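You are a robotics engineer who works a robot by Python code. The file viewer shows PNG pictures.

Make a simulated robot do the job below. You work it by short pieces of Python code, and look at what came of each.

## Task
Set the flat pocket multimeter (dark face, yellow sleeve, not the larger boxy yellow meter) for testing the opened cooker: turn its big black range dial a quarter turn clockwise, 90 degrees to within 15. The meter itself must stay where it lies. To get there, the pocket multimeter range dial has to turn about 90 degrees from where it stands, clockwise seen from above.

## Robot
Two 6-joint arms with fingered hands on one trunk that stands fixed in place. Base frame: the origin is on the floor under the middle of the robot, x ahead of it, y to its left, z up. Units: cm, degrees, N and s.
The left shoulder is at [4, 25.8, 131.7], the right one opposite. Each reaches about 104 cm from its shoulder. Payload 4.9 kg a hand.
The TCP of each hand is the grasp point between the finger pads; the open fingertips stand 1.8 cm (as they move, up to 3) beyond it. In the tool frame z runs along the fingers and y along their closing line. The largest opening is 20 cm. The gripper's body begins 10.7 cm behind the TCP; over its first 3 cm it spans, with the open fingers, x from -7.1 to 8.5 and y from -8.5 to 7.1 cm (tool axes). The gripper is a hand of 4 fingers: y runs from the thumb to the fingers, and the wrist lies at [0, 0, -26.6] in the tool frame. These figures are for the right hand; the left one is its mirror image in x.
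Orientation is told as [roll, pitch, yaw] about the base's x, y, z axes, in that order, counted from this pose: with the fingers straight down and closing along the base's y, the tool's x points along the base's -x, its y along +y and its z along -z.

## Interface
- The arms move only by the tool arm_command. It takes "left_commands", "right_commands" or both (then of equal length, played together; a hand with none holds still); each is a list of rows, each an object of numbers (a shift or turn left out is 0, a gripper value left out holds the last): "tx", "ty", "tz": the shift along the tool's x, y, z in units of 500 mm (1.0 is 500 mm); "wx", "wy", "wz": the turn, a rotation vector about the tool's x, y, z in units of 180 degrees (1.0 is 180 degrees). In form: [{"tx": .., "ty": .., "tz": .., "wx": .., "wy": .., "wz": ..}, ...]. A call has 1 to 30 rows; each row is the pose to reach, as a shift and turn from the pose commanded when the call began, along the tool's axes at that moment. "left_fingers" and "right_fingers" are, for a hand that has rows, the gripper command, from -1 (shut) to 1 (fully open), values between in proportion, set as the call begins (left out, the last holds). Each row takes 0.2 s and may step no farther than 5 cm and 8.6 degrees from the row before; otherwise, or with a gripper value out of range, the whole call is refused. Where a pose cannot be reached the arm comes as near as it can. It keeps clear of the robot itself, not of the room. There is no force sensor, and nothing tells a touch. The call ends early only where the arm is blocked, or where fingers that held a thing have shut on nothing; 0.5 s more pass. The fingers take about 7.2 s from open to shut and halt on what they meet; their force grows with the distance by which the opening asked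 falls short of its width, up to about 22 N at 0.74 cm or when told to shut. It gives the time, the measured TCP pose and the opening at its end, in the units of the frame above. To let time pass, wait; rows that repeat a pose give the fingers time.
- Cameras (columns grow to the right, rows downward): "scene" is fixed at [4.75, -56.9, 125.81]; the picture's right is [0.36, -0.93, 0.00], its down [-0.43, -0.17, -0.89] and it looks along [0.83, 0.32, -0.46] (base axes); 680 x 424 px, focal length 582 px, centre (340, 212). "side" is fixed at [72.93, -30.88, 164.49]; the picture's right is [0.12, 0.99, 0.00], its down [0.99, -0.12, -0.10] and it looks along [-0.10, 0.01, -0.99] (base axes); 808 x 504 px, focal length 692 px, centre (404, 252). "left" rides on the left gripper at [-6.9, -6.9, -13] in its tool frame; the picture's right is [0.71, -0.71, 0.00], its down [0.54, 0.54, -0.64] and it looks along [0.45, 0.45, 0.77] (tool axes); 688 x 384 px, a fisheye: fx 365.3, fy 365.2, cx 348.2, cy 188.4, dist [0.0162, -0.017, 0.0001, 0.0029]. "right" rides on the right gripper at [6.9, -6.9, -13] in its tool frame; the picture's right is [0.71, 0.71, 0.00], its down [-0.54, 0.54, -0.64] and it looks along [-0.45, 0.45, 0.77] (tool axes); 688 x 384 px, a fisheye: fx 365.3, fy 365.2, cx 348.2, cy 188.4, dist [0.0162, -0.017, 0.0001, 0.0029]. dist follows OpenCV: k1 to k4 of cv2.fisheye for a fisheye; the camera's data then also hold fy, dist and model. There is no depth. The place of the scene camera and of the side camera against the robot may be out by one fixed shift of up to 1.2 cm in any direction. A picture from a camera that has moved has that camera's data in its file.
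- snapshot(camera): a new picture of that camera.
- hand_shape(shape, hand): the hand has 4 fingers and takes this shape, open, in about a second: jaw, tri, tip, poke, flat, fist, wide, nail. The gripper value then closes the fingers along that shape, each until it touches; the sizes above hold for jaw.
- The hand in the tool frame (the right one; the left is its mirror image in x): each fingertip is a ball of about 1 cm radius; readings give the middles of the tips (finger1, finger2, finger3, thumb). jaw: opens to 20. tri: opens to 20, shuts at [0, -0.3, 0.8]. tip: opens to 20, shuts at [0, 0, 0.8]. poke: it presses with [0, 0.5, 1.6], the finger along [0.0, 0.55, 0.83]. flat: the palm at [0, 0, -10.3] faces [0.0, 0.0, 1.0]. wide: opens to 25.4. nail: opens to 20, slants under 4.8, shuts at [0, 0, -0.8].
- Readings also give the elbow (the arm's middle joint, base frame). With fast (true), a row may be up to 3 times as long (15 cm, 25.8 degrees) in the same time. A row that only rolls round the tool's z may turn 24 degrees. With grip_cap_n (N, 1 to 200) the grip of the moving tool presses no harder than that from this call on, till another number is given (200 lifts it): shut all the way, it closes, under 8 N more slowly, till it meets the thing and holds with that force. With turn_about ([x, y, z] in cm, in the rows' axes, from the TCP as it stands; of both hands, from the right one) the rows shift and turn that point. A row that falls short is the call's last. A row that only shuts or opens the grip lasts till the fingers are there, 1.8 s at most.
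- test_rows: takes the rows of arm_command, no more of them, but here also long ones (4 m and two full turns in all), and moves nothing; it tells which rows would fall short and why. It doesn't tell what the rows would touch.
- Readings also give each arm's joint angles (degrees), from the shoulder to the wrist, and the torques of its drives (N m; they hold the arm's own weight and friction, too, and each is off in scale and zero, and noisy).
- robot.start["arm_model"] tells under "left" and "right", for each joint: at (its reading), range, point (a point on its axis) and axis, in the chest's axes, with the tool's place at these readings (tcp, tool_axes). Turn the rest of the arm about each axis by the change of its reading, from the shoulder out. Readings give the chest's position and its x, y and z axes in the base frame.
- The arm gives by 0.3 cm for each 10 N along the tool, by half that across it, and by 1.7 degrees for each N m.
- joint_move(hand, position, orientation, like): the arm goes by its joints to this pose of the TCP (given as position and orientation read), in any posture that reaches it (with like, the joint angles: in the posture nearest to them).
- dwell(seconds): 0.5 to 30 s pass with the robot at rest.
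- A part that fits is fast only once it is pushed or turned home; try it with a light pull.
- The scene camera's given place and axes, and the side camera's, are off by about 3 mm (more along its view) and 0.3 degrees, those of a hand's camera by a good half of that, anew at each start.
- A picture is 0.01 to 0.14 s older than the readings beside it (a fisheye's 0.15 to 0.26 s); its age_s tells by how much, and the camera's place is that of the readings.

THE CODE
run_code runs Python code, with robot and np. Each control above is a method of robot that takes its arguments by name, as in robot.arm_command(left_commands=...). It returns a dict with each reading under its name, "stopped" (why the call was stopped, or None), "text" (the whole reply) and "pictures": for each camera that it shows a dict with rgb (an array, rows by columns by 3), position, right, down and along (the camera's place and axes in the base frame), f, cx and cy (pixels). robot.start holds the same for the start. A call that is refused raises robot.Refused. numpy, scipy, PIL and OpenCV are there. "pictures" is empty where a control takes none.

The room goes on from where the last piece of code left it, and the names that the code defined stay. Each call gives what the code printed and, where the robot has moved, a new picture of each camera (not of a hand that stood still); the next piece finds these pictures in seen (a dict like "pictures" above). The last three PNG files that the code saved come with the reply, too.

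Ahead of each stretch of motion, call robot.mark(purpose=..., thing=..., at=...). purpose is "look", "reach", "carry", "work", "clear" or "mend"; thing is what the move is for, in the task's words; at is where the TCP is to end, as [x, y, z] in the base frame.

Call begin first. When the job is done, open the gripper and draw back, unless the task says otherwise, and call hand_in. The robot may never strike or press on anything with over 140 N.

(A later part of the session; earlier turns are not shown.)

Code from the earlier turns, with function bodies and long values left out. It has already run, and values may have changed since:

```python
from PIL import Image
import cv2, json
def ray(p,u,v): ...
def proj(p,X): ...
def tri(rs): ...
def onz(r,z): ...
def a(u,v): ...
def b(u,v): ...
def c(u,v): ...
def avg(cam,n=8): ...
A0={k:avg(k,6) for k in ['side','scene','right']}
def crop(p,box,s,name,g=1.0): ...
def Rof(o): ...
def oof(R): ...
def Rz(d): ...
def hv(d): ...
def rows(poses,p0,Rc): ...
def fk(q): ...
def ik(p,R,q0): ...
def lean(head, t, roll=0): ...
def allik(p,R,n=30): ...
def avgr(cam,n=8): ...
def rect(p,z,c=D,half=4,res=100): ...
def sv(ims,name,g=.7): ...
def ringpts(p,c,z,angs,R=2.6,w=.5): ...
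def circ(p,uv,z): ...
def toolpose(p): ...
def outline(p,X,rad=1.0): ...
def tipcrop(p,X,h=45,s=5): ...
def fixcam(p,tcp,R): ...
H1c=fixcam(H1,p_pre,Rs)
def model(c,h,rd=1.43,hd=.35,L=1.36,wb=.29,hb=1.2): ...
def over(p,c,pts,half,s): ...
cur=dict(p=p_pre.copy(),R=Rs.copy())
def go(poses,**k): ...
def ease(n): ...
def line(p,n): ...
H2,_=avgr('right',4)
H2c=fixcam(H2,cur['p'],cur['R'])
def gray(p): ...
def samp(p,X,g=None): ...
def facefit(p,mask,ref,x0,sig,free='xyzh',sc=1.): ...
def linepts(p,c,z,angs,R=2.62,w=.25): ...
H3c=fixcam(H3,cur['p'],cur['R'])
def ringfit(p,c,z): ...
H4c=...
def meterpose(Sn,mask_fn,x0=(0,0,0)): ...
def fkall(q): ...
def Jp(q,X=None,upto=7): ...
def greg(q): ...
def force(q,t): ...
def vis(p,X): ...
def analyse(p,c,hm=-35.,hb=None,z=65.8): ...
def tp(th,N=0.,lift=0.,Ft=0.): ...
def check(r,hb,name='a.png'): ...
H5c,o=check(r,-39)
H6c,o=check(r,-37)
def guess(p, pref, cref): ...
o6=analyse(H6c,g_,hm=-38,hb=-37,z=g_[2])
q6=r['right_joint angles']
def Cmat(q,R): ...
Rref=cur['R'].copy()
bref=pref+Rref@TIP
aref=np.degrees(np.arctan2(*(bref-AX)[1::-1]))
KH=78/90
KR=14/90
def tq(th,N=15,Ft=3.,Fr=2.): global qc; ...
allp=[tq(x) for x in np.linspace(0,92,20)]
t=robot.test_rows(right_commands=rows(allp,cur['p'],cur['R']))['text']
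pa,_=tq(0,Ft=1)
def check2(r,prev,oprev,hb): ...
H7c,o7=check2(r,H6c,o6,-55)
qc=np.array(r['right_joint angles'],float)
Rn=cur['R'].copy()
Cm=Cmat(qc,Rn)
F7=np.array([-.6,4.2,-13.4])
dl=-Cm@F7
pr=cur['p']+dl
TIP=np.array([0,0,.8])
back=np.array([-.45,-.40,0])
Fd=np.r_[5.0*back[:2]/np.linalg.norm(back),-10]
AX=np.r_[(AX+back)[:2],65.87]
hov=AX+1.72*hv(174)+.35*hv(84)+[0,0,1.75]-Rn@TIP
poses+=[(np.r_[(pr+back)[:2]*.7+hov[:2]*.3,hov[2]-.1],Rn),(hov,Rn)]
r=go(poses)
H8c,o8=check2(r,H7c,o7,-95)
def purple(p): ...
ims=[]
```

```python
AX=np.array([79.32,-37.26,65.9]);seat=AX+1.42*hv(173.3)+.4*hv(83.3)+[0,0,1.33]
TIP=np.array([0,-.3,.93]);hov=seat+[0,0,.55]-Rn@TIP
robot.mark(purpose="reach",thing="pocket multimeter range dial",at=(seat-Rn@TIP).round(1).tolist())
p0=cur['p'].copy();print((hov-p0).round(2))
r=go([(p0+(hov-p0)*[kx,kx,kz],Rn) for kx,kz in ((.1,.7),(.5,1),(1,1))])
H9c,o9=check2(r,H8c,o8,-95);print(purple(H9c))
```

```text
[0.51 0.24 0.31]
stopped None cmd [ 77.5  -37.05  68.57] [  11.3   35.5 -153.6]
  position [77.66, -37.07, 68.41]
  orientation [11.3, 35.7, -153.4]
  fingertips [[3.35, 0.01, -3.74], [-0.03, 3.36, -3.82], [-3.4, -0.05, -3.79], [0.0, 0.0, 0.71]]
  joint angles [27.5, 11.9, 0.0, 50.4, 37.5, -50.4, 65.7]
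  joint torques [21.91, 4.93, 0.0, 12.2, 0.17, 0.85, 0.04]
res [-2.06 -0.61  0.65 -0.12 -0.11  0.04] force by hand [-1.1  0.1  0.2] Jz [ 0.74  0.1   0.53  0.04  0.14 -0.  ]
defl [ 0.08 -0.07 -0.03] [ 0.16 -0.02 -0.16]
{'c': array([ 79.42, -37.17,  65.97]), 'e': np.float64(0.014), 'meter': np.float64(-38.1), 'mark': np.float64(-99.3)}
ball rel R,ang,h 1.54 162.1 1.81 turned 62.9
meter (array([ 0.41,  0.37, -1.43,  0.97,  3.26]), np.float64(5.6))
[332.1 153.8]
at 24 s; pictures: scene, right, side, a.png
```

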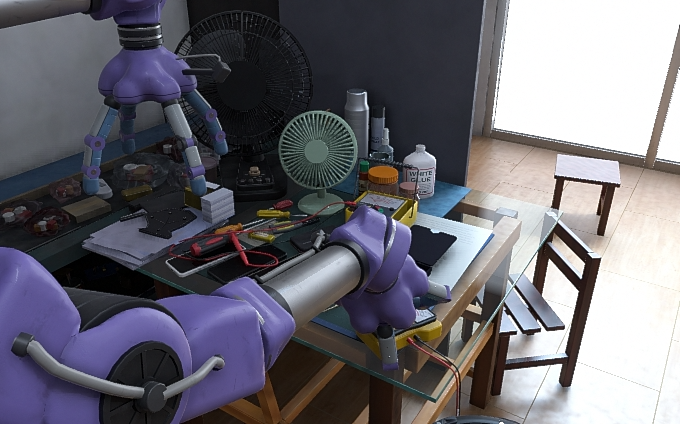

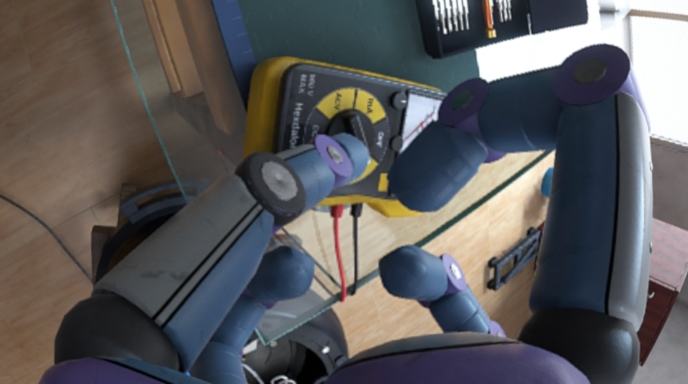

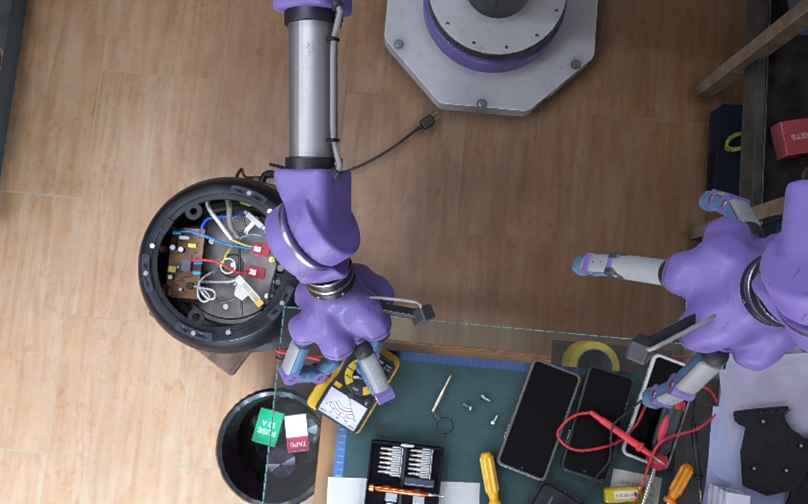

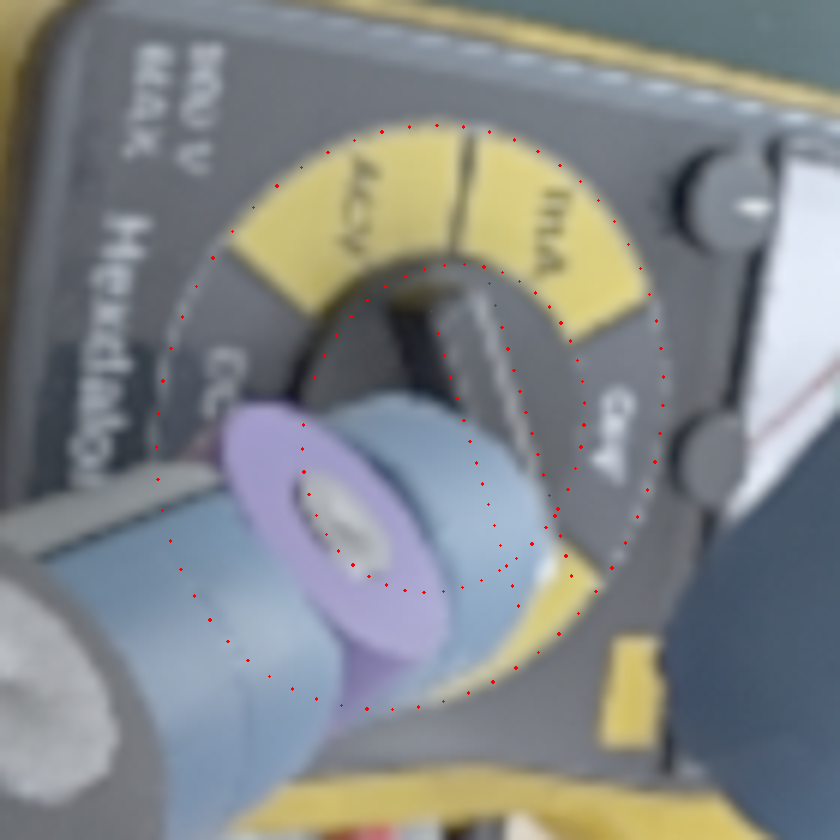

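```python
AX=np.array([79.38,-37.20,65.9]);bref=AX+1.42*hv(173.3)+.55*hv(83.3)+[0,0,1.33];TIP=np.array([0,0,.8]);Rref=Rn.copy()
aref=np.degrees(np.arctan2(*(bref-AX)[1::-1]));KH=1.;KR=0.;qc=np.array(r['right_joint angles'],float)
p0=tq(0,0,0,0)[0];print((p0-cur['p']).round(2),aref)
poses=[(p0+[0,0,.3],Rn),(p0,Rn)]+[tq(0,17*k,0,k) for k in (.25,.5,.75,1)]+[tq(25*k,17,min(2,.7*(i+1)),1) for i,k in enumerate(ease(9))]
robot.mark(purpose="work",thing="pocket multimeter range dial",at=poses[-1][0].round(1).tolist())
r=go(poses);TH=25
H10c,o10=check2(r,H9c,o9,-120);print(purple(H10c))
S10,_=avgr('side',4);sv([rect(A0['side'],66.9,[79.4,-38.0],5,60),rect(S10,66.9,[79.4,-38.0],5,60)],'b.png')
```

```text
[ 0.05  0.5  -0.7 ] 152.12742138057058
stopped None cmd [ 77.48 -35.76  66.87] [  11.3   35.5 -178.6]
  position [77.91, -35.66, 67.66]
  orientation [11.4, 36.3, -178.3]
  fingertips [[3.35, 0.01, -3.74], [-0.03, 3.36, -3.82], [-3.4, -0.05, -3.79], [-0.04, -0.28, 1.0]]
  joint angles [27.5, 4.6, 0.0, 50.3, 3.9, -48.6, 108.6]
  joint torques [12.49, 1.29, -0.42, 4.45, 0.25, -1.13, -0.03]
res [-11.71  -1.22  -7.24   0.52  -1.95  -0.03] force by hand [ -3.4   0.4 -11.7] Jz [ 0.74  0.09  0.54 -0.04  0.12 -0.  ]
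defl [ 0.25 -0.08  0.86] [0.43 0.1  0.79]
{'c': array([ 79.81, -38.77,  62.1 ]), 'e': np.float64(0.085), 'meter': np.float64(-39.2), 'mark': np.float64(-119.6)}
ball rel R,ang,h 3.42 123.1 4.13 turned 82.1
meter (array([ 0.41,  0.4 , -1.73,  1.  ,  0.94]), np.float64(3.3))
[331.7 152.9]
at 28 s; pictures: scene, right, side, a.png, b.png
```

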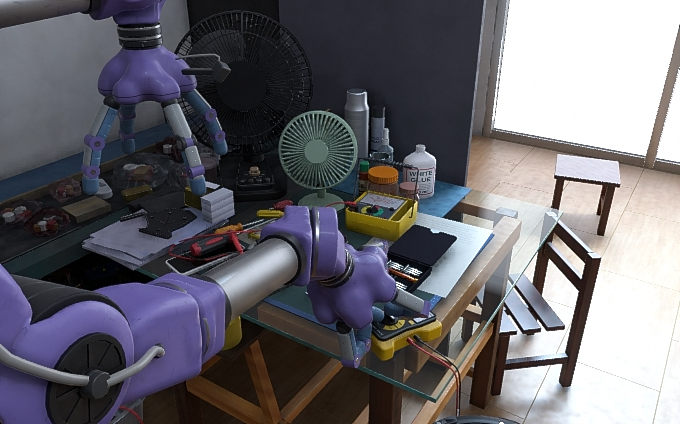

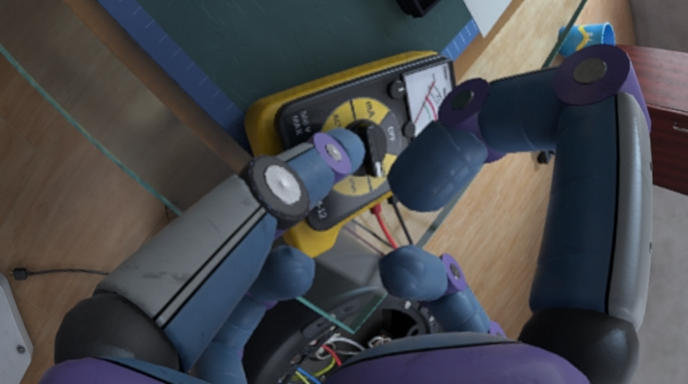

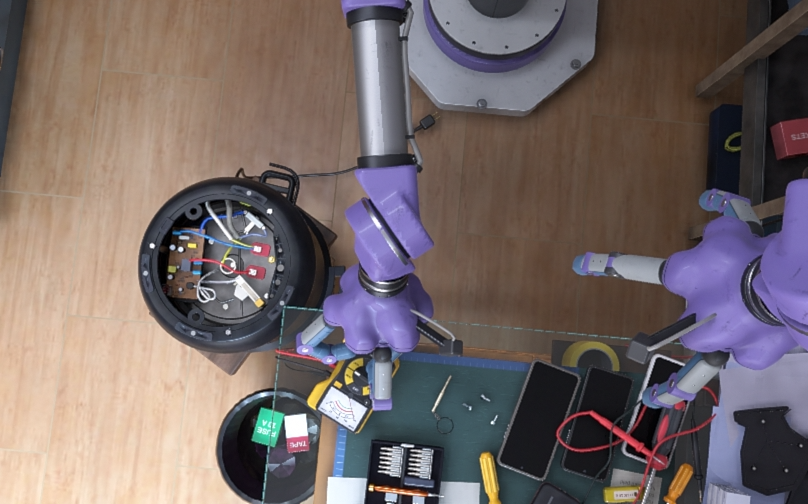

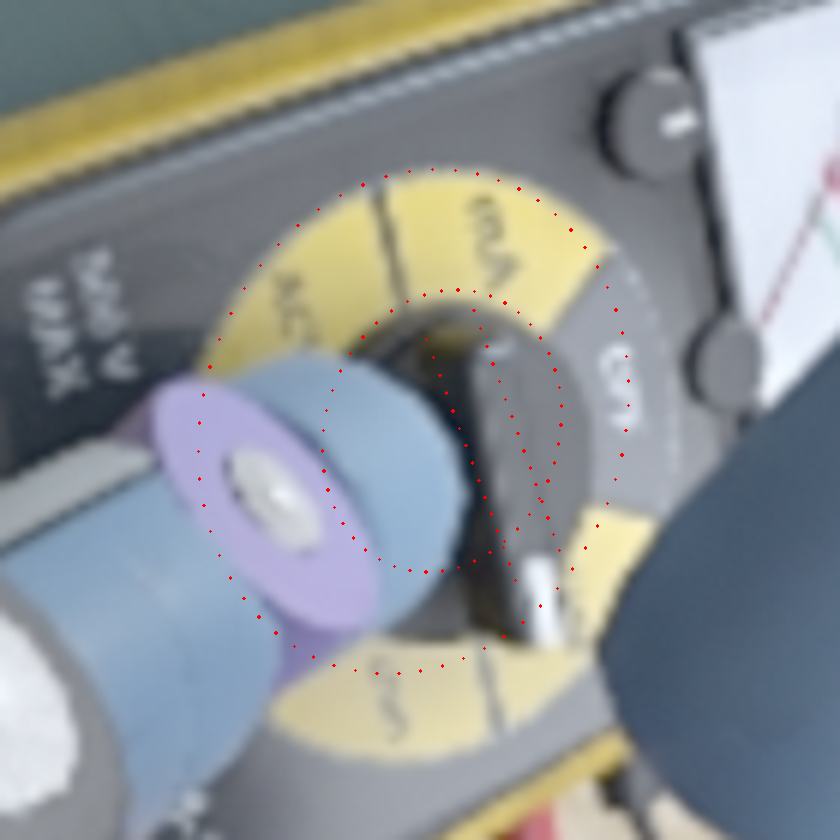

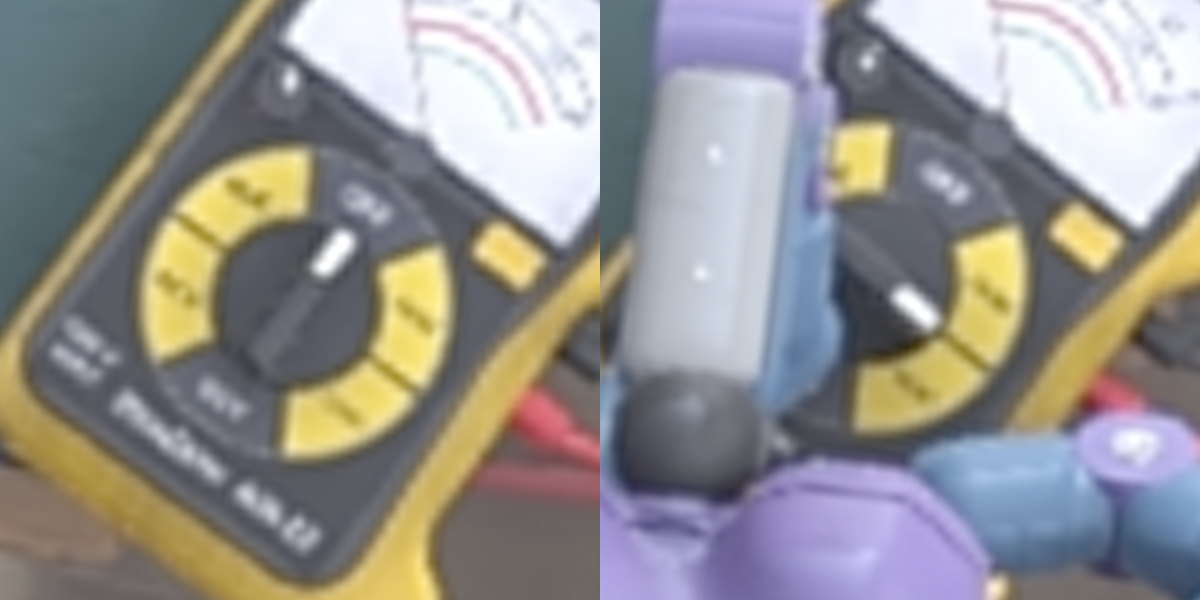

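```python
Rn=cur['R'].copy();pA=np.array([77.72,-35.72,67.75]);pB=pA+[-.15,.12,1.3];pC=pB+[0,0,6];pE=np.array([66.,-38,84])
poses=[(pA,Rn),(pB,Rn)]+[((1-k)**2*pB+2*k*(1-k)*pC+k*k*pE,Rn) for k in (.14,.3,.46,.61,.74,.85,.93,.98,1)]
robot.mark(purpose="clear",thing="pocket multimeter range dial",at=pE.tolist())
r=go(poses)
SF,_=avgr('side',6);ScF,_=avgr('scene',4)
print('meter',meterpose(SF,lambda u,v:(u>-4.5)&(u<7.5)&(abs(v)<3.2)&(np.hypot(u,v)>1.8),(.4,.4,-1.7)))
def markang(p,c0,hm):
    an=np.r_[hm+np.arange(36,146,3),hm-np.arange(36,146,3)]
    for i in range(2): c0=circ(p,ringpts(p,c0,65.9,an),65.9)[0][:2]
    g=np.arange(-1.4,1.4,.02);x,y=[t.ravel() for t in np.meshgrid(g,g)];m=np.hypot(x,y)<1.4;x,y=x[m],y[m]
    v=samp(p,np.stack([x+c0[0],y+c0[1],0*x+67.12],1),np.asarray(p['rgb'],float)[...,2]);v=(v-150).clip(0)
    return np.degrees(np.arctan2(v@y,v@x)).round(1),c0.round(2)
print(markang(A0['side'],[79.41,-38.01],-36),markang(SF,[79.82,-37.61],-38))
sv([rect(A0['side'],65.9,[80.4,-39.0],9,35),rect(SF,65.9,[80.4,-39.0],9,35)],'a.png')
```

```text
stopped None cmd [ 66. -38.  84.] [  11.3   35.5 -178.6]
  position [65.9, -37.93, 84.14]
  orientation [11.2, 35.7, -178.2]
  fingertips [[3.35, 0.01, -3.74], [-0.03, 3.36, -3.82], [-3.4, -0.05, -3.79], [0.04, 0.02, 0.86]]
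  joint angles [7.2, 13.0, 0.0, 100.9, 26.5, -86.5, 119.6]
  joint torques [16.64, 4.91, -0.3, 11.63, -0.27, 0.57, 0.11]
meter (array([ 0.42,  0.41, -1.87,  0.98,  4.56]), np.float64(5.1))
(np.float64(-36.2), array([ 79.41, -38.01])) (np.float64(-130.5), array([ 79.83, -37.6 ]))
at 30 s; pictures: scene, right, side, a.png
```

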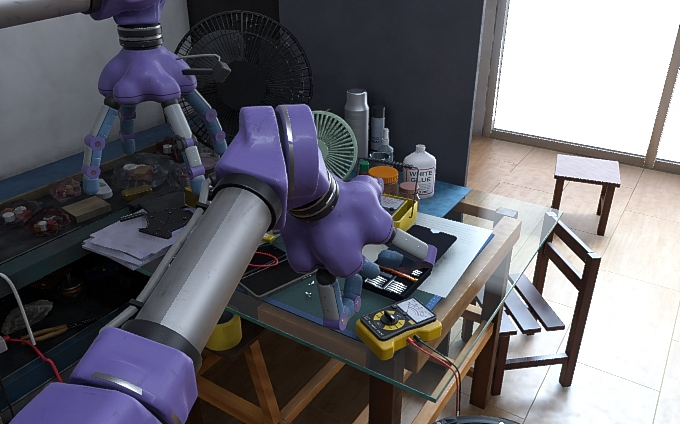

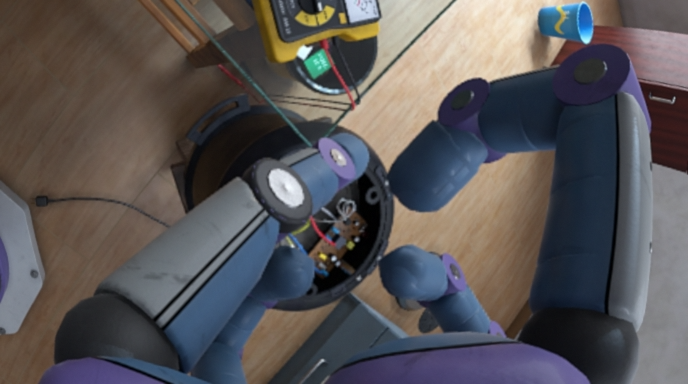

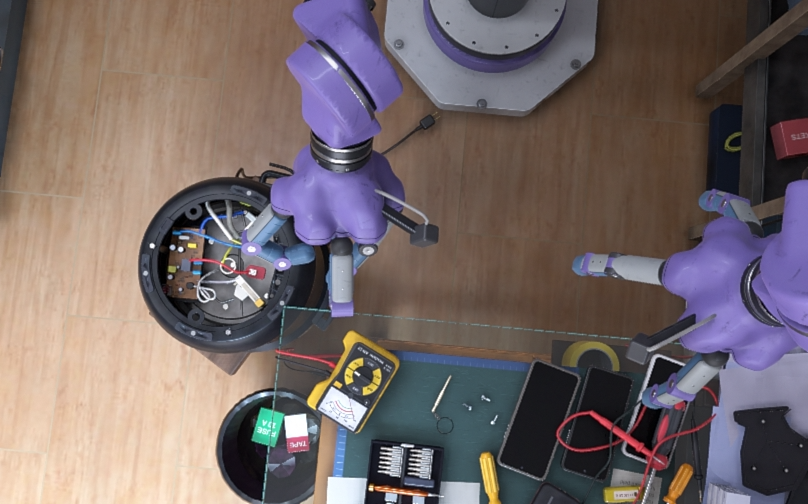

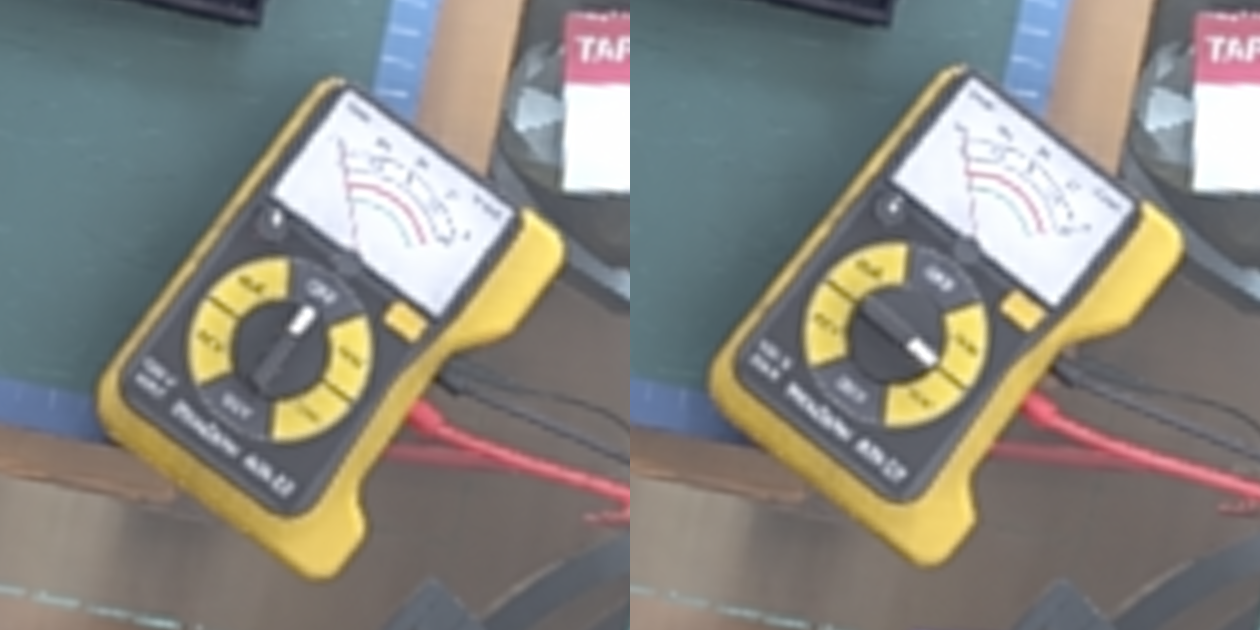

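```python
robot.mark(purpose="clear",thing="pocket multimeter range dial",at=pE.tolist())
r=robot.hand_shape(shape="jaw",hand="right");print(r['stopped'],r['right_gripper_width'],r['right_position'])
SF,_=avgr('side',4);print(markang(SF,[79.82,-37.61],-38))
```

```text
None 18.75 [65.91, -37.94, 84.12]
(np.float64(-130.6), array([ 79.84, -37.6 ]))
at 31 s; pictures: scene, right, side
```

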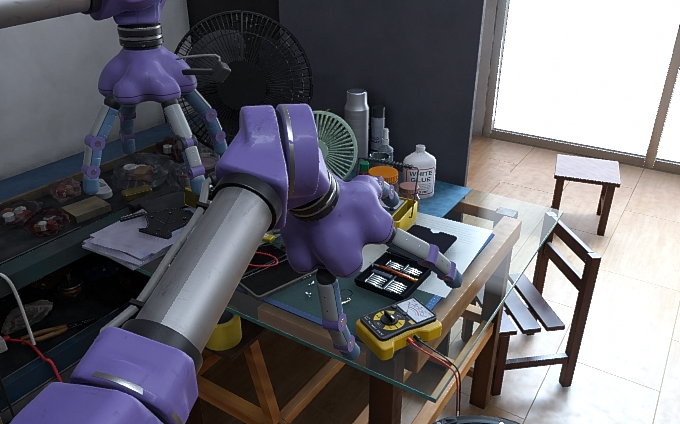

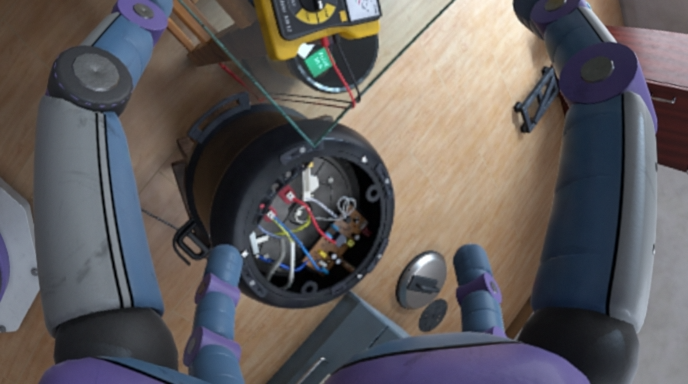

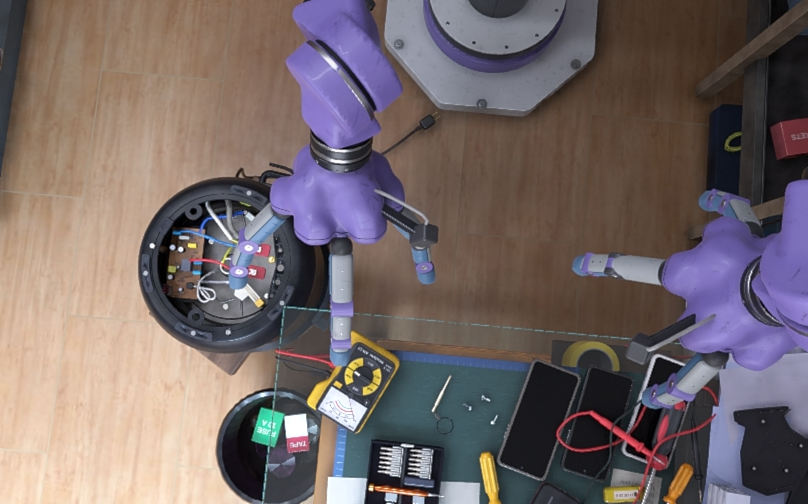

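Request:
hand_in()

```text
Handed in.
```

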